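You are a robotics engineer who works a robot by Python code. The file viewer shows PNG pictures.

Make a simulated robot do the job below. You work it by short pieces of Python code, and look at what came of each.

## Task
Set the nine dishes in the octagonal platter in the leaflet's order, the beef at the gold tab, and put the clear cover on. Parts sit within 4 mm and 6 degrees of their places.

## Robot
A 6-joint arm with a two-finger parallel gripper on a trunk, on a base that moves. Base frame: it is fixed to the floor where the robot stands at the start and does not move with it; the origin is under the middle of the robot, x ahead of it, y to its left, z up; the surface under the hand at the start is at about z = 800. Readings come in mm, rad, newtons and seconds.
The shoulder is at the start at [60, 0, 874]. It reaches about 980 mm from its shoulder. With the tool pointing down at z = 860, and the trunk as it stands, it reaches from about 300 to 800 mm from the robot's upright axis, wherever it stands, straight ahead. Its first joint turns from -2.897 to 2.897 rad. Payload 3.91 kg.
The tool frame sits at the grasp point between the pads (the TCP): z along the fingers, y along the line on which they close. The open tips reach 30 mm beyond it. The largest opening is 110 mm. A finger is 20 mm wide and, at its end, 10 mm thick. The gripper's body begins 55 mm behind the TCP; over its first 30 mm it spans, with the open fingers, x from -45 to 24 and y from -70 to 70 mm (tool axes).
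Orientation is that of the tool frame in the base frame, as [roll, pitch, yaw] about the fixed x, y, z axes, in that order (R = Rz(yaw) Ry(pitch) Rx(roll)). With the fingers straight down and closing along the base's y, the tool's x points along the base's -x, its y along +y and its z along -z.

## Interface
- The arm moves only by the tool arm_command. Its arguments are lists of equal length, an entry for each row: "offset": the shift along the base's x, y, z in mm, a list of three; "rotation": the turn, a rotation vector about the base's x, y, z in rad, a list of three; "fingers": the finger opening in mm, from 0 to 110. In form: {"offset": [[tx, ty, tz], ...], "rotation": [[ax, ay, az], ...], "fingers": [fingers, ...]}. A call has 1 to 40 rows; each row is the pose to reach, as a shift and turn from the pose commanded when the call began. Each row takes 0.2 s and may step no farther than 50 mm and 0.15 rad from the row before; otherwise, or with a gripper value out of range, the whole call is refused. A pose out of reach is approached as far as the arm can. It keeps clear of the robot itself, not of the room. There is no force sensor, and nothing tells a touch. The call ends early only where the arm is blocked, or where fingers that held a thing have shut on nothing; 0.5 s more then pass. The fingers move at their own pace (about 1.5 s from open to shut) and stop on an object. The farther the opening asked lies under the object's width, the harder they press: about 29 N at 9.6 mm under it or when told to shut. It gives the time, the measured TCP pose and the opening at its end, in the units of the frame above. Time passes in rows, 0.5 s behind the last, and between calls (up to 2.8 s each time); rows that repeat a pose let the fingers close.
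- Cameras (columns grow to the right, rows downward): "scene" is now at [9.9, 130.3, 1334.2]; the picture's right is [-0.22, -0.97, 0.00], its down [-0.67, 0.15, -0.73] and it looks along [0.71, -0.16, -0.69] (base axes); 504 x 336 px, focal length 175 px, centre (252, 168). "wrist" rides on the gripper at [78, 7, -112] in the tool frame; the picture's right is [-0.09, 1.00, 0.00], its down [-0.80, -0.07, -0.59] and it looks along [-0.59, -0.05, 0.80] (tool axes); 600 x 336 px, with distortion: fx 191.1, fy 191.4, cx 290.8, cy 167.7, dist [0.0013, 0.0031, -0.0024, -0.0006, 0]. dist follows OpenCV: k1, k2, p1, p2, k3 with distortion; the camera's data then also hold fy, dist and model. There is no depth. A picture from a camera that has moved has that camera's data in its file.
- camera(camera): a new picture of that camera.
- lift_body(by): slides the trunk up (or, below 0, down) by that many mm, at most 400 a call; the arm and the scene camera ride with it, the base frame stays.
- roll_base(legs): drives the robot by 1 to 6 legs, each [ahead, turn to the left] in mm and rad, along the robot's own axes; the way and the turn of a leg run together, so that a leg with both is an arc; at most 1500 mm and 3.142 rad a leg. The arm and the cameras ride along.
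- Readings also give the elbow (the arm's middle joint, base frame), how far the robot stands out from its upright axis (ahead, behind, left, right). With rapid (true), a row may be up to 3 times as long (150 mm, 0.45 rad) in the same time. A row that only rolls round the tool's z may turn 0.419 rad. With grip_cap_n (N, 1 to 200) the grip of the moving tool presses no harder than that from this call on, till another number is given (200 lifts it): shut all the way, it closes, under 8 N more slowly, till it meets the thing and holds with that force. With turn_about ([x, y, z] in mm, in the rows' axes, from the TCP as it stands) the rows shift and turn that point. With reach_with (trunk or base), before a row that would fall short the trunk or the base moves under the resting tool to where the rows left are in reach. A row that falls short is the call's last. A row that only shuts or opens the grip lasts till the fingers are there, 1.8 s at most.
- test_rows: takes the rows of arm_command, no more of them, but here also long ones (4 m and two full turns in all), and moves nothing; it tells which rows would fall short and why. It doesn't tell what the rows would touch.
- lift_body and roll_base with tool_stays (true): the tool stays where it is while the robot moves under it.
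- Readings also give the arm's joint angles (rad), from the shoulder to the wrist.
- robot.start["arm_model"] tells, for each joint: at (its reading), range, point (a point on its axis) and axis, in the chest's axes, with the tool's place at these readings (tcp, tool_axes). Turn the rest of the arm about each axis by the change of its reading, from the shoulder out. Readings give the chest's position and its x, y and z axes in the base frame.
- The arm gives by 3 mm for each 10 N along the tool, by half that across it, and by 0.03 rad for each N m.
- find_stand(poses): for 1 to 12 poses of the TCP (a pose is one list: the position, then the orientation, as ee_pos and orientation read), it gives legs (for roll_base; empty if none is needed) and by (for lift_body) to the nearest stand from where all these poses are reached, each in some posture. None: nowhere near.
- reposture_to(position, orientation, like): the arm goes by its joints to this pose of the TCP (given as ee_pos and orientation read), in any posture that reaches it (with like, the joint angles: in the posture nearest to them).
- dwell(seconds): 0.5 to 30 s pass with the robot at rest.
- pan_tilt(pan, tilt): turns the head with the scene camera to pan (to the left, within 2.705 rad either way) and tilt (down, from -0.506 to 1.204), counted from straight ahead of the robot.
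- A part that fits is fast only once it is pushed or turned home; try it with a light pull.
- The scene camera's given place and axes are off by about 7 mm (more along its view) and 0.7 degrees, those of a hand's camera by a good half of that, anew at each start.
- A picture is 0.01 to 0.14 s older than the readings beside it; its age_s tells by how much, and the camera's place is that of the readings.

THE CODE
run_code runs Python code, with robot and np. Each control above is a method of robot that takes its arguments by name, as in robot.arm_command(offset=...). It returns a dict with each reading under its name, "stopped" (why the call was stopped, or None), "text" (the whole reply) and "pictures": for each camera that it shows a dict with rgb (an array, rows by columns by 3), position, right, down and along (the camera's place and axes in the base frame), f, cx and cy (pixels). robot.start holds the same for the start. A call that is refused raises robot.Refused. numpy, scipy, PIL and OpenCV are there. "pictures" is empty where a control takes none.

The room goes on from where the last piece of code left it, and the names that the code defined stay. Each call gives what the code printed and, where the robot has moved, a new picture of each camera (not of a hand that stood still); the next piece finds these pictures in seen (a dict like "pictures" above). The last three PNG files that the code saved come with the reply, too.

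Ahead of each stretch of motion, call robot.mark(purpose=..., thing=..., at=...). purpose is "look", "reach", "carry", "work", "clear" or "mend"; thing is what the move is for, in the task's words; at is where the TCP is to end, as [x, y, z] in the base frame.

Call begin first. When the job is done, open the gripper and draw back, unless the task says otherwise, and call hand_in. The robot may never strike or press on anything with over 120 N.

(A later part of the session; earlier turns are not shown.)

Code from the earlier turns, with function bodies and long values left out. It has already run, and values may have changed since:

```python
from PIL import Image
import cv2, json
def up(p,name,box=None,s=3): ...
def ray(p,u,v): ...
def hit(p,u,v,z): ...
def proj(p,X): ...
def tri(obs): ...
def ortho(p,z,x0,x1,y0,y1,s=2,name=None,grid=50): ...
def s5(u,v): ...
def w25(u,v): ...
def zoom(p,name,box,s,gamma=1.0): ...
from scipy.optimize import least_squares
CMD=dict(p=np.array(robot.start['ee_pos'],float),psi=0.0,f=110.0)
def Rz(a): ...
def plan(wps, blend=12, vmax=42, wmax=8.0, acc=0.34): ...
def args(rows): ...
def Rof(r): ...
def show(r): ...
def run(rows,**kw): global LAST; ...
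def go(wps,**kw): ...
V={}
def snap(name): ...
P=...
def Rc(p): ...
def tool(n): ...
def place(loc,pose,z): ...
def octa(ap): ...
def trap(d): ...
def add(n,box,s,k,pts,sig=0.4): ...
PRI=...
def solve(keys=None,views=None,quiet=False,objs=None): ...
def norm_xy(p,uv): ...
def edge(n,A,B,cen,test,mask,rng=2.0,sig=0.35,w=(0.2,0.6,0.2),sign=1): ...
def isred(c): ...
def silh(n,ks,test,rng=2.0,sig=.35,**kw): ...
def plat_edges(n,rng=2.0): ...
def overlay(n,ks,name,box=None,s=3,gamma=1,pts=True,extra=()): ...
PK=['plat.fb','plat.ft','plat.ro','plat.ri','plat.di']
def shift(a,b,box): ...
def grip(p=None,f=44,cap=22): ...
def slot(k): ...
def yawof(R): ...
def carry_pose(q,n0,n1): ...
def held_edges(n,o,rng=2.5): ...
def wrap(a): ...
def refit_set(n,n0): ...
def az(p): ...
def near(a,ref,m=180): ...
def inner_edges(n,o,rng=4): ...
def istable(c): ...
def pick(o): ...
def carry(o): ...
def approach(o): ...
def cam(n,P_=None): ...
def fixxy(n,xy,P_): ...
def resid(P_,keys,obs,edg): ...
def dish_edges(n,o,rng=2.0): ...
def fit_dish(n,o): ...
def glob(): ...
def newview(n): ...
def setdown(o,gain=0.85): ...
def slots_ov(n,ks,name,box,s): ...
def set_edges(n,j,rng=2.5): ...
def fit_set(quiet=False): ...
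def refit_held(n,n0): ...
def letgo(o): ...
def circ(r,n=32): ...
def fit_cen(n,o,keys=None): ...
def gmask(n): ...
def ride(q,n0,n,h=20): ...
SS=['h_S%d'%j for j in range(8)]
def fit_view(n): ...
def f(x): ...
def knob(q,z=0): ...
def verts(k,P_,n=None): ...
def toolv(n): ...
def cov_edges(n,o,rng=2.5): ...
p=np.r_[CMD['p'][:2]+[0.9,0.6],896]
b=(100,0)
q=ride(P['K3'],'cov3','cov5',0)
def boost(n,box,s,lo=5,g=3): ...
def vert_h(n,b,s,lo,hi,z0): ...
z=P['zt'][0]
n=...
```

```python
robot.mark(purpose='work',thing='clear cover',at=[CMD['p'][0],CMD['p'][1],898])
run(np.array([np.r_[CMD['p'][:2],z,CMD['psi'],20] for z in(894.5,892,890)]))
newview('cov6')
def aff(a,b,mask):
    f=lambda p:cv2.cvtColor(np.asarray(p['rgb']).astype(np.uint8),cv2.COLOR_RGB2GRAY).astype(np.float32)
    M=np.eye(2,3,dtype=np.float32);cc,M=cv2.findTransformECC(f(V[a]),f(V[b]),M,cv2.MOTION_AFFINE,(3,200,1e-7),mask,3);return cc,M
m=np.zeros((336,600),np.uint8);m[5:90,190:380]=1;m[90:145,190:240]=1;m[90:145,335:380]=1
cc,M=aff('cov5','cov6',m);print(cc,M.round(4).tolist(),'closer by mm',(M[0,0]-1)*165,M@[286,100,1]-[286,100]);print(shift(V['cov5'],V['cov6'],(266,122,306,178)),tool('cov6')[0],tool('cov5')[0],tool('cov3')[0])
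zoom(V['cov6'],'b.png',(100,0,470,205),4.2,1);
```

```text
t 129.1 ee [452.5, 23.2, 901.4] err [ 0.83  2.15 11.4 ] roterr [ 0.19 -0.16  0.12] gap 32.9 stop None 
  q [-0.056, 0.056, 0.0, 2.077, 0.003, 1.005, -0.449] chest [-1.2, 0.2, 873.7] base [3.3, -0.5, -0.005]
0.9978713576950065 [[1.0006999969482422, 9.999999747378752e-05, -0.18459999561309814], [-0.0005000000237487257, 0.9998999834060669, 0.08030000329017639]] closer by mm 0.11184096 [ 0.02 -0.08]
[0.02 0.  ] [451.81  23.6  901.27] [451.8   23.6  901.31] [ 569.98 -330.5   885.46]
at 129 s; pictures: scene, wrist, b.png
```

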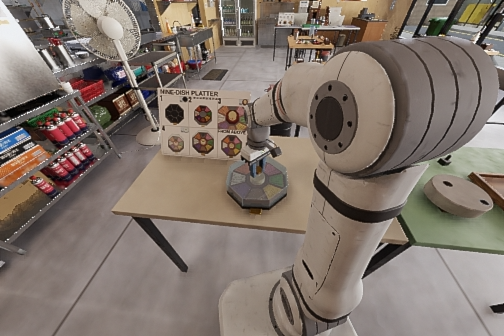

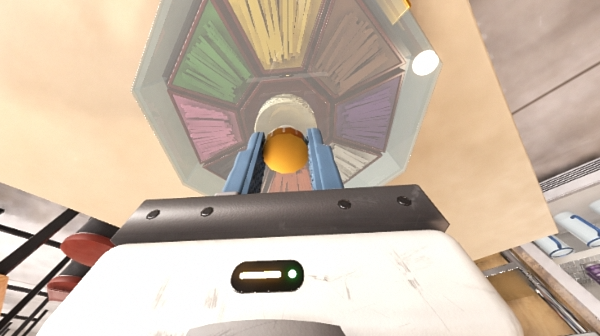

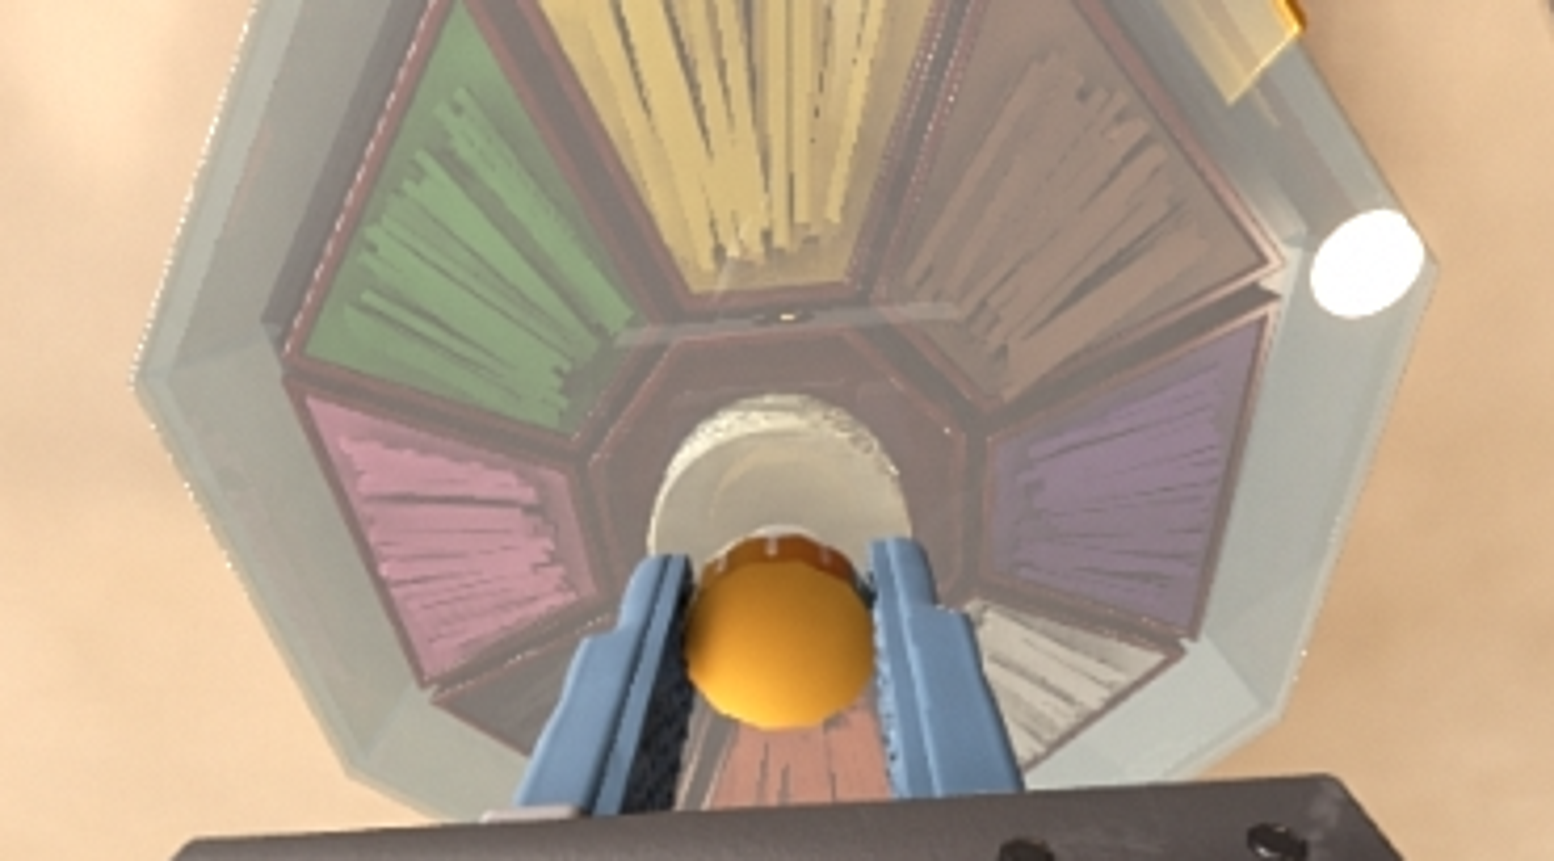

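```python
xy=CMD['p'][:2].copy();psi=CMD['psi']
robot.mark(purpose='clear',thing='clear cover',at=[xy[0],xy[1],1020])
rows=np.array([np.r_[xy,z,psi,f] for z,f in[(895,20),(899.5,20),(899.5,60),(908,64),(930,72),(960,80),(990,86),(1012,90),(1020,90)]])
run(rows)
newview('end');P['K7']=P['K5'].copy()
overlay('end',['K7.t','K7.k']+[s+'.t' for s in SS],'a.png',(170,0,400,150),6,1,False);zoom(V['end'],'b.png',(170,0,400,150),6,1);zoom(V['s_end'],'c.png',(150,80,310,225),6,.8);
```

```text
t 131.6 ee [448.7, 21.1, 1020.7] err [-2.97  0.05  0.7 ] roterr [ 0.2  -0.29  0.29] gap 90.3 stop None 
  q [-0.054, -0.044, 0.0, 1.85, 0.003, 1.332, -0.449] chest [0.8, -1.0, 873.8] base [3.3, -0.5, -0.005]
at 132 s; pictures: scene, wrist, a.png, b.png, c.png
```

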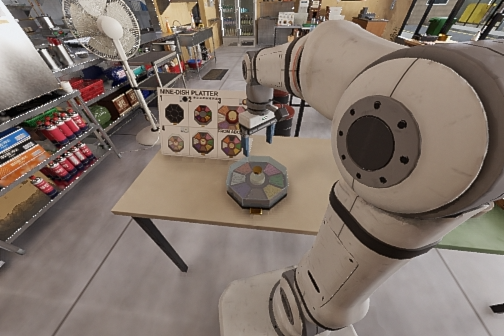

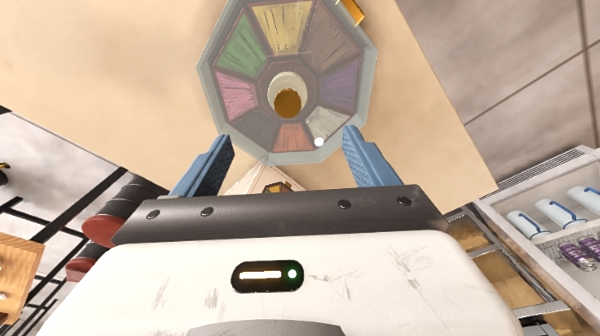

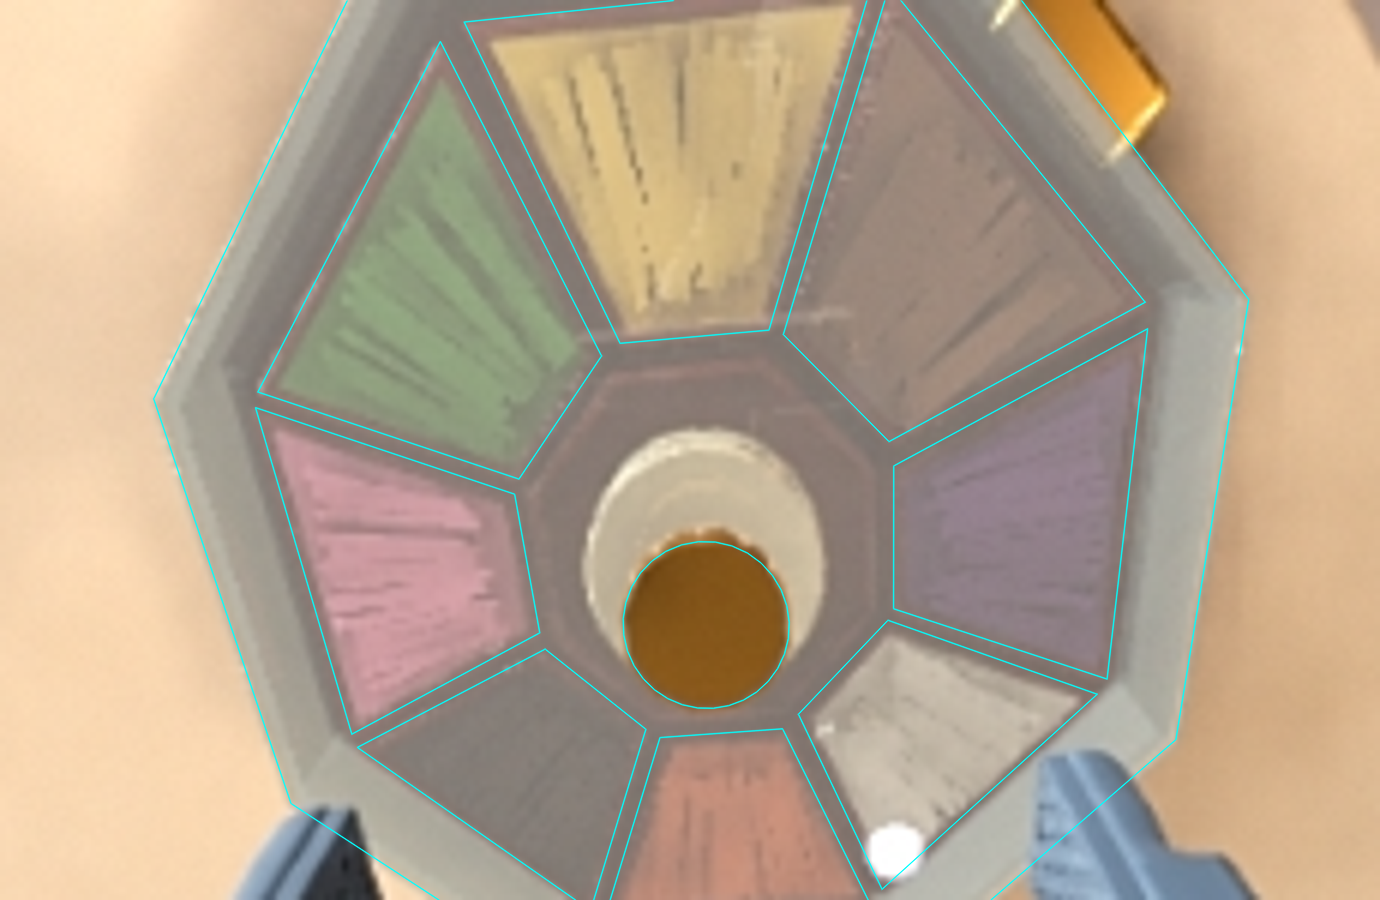

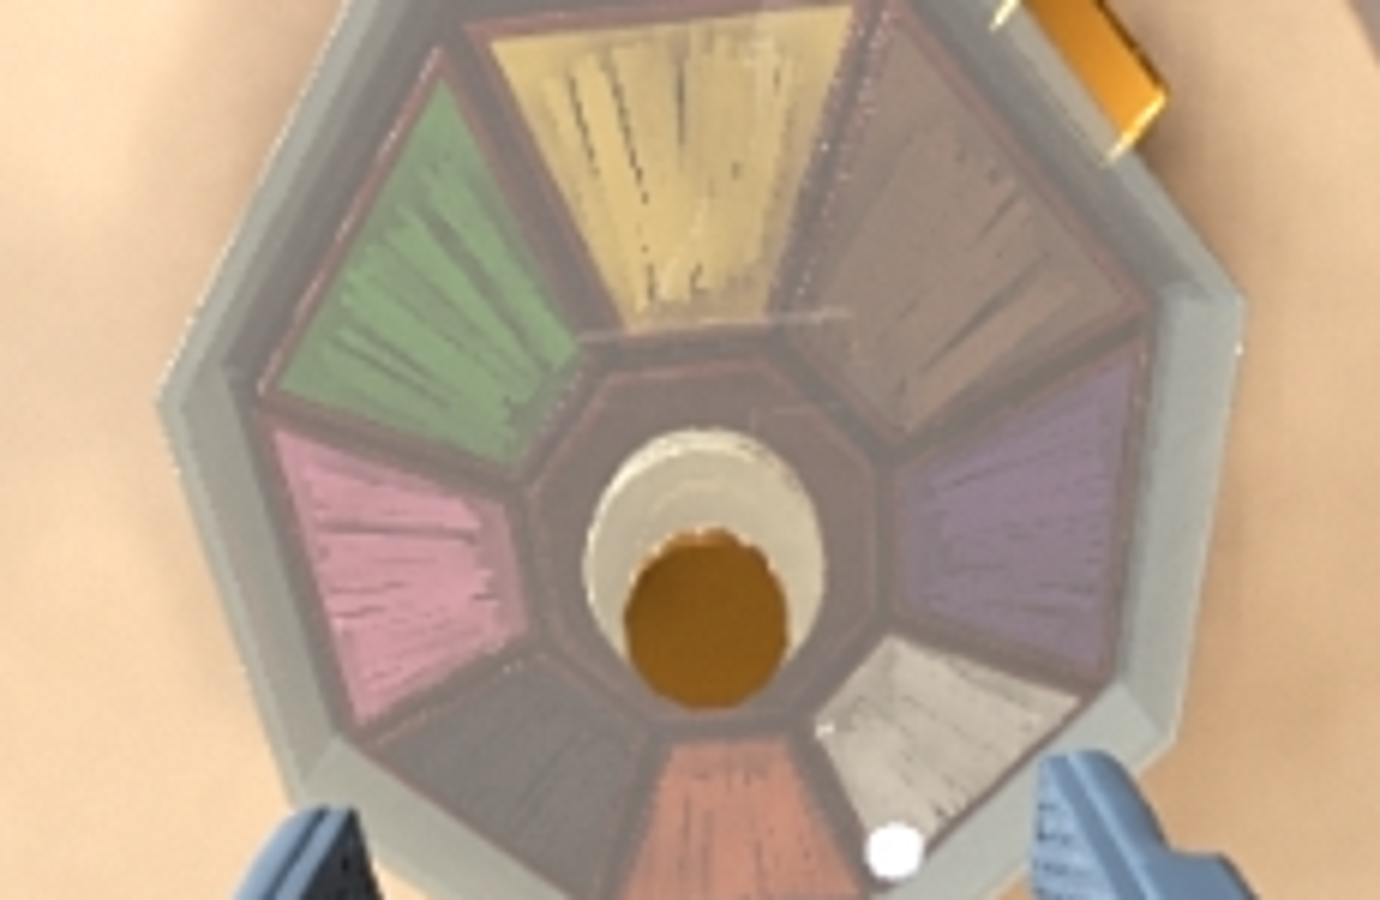

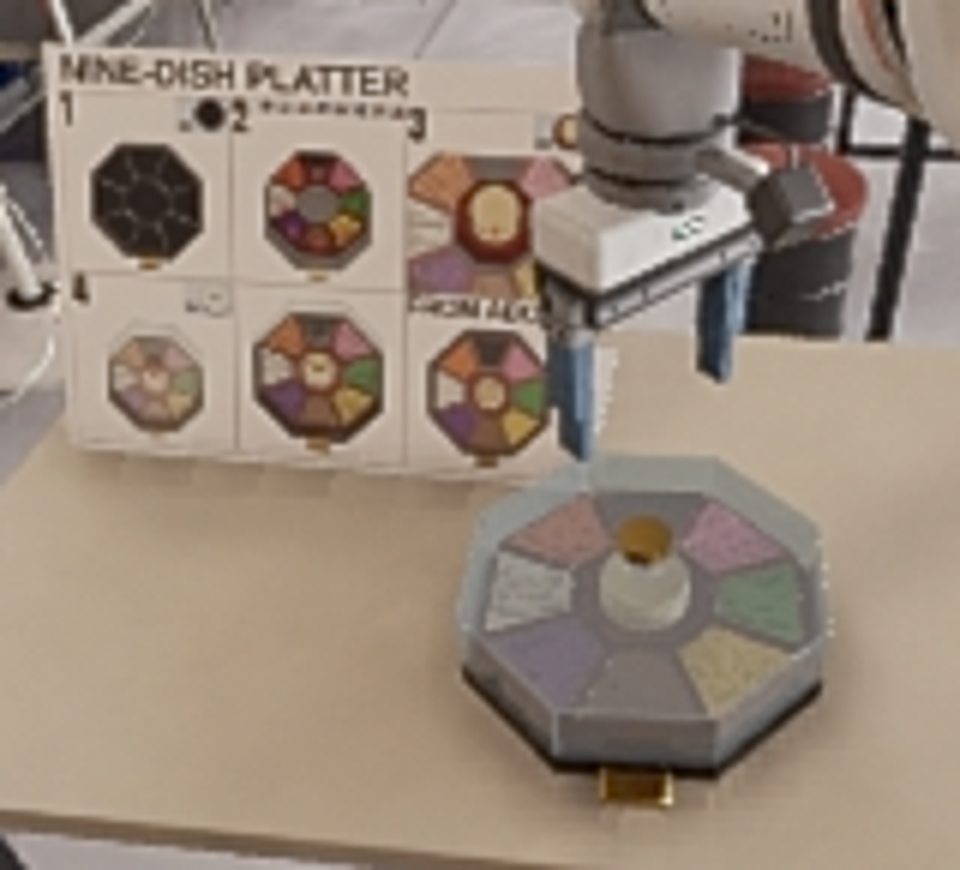

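Request:
hand_in()

```text
Handed in.
```

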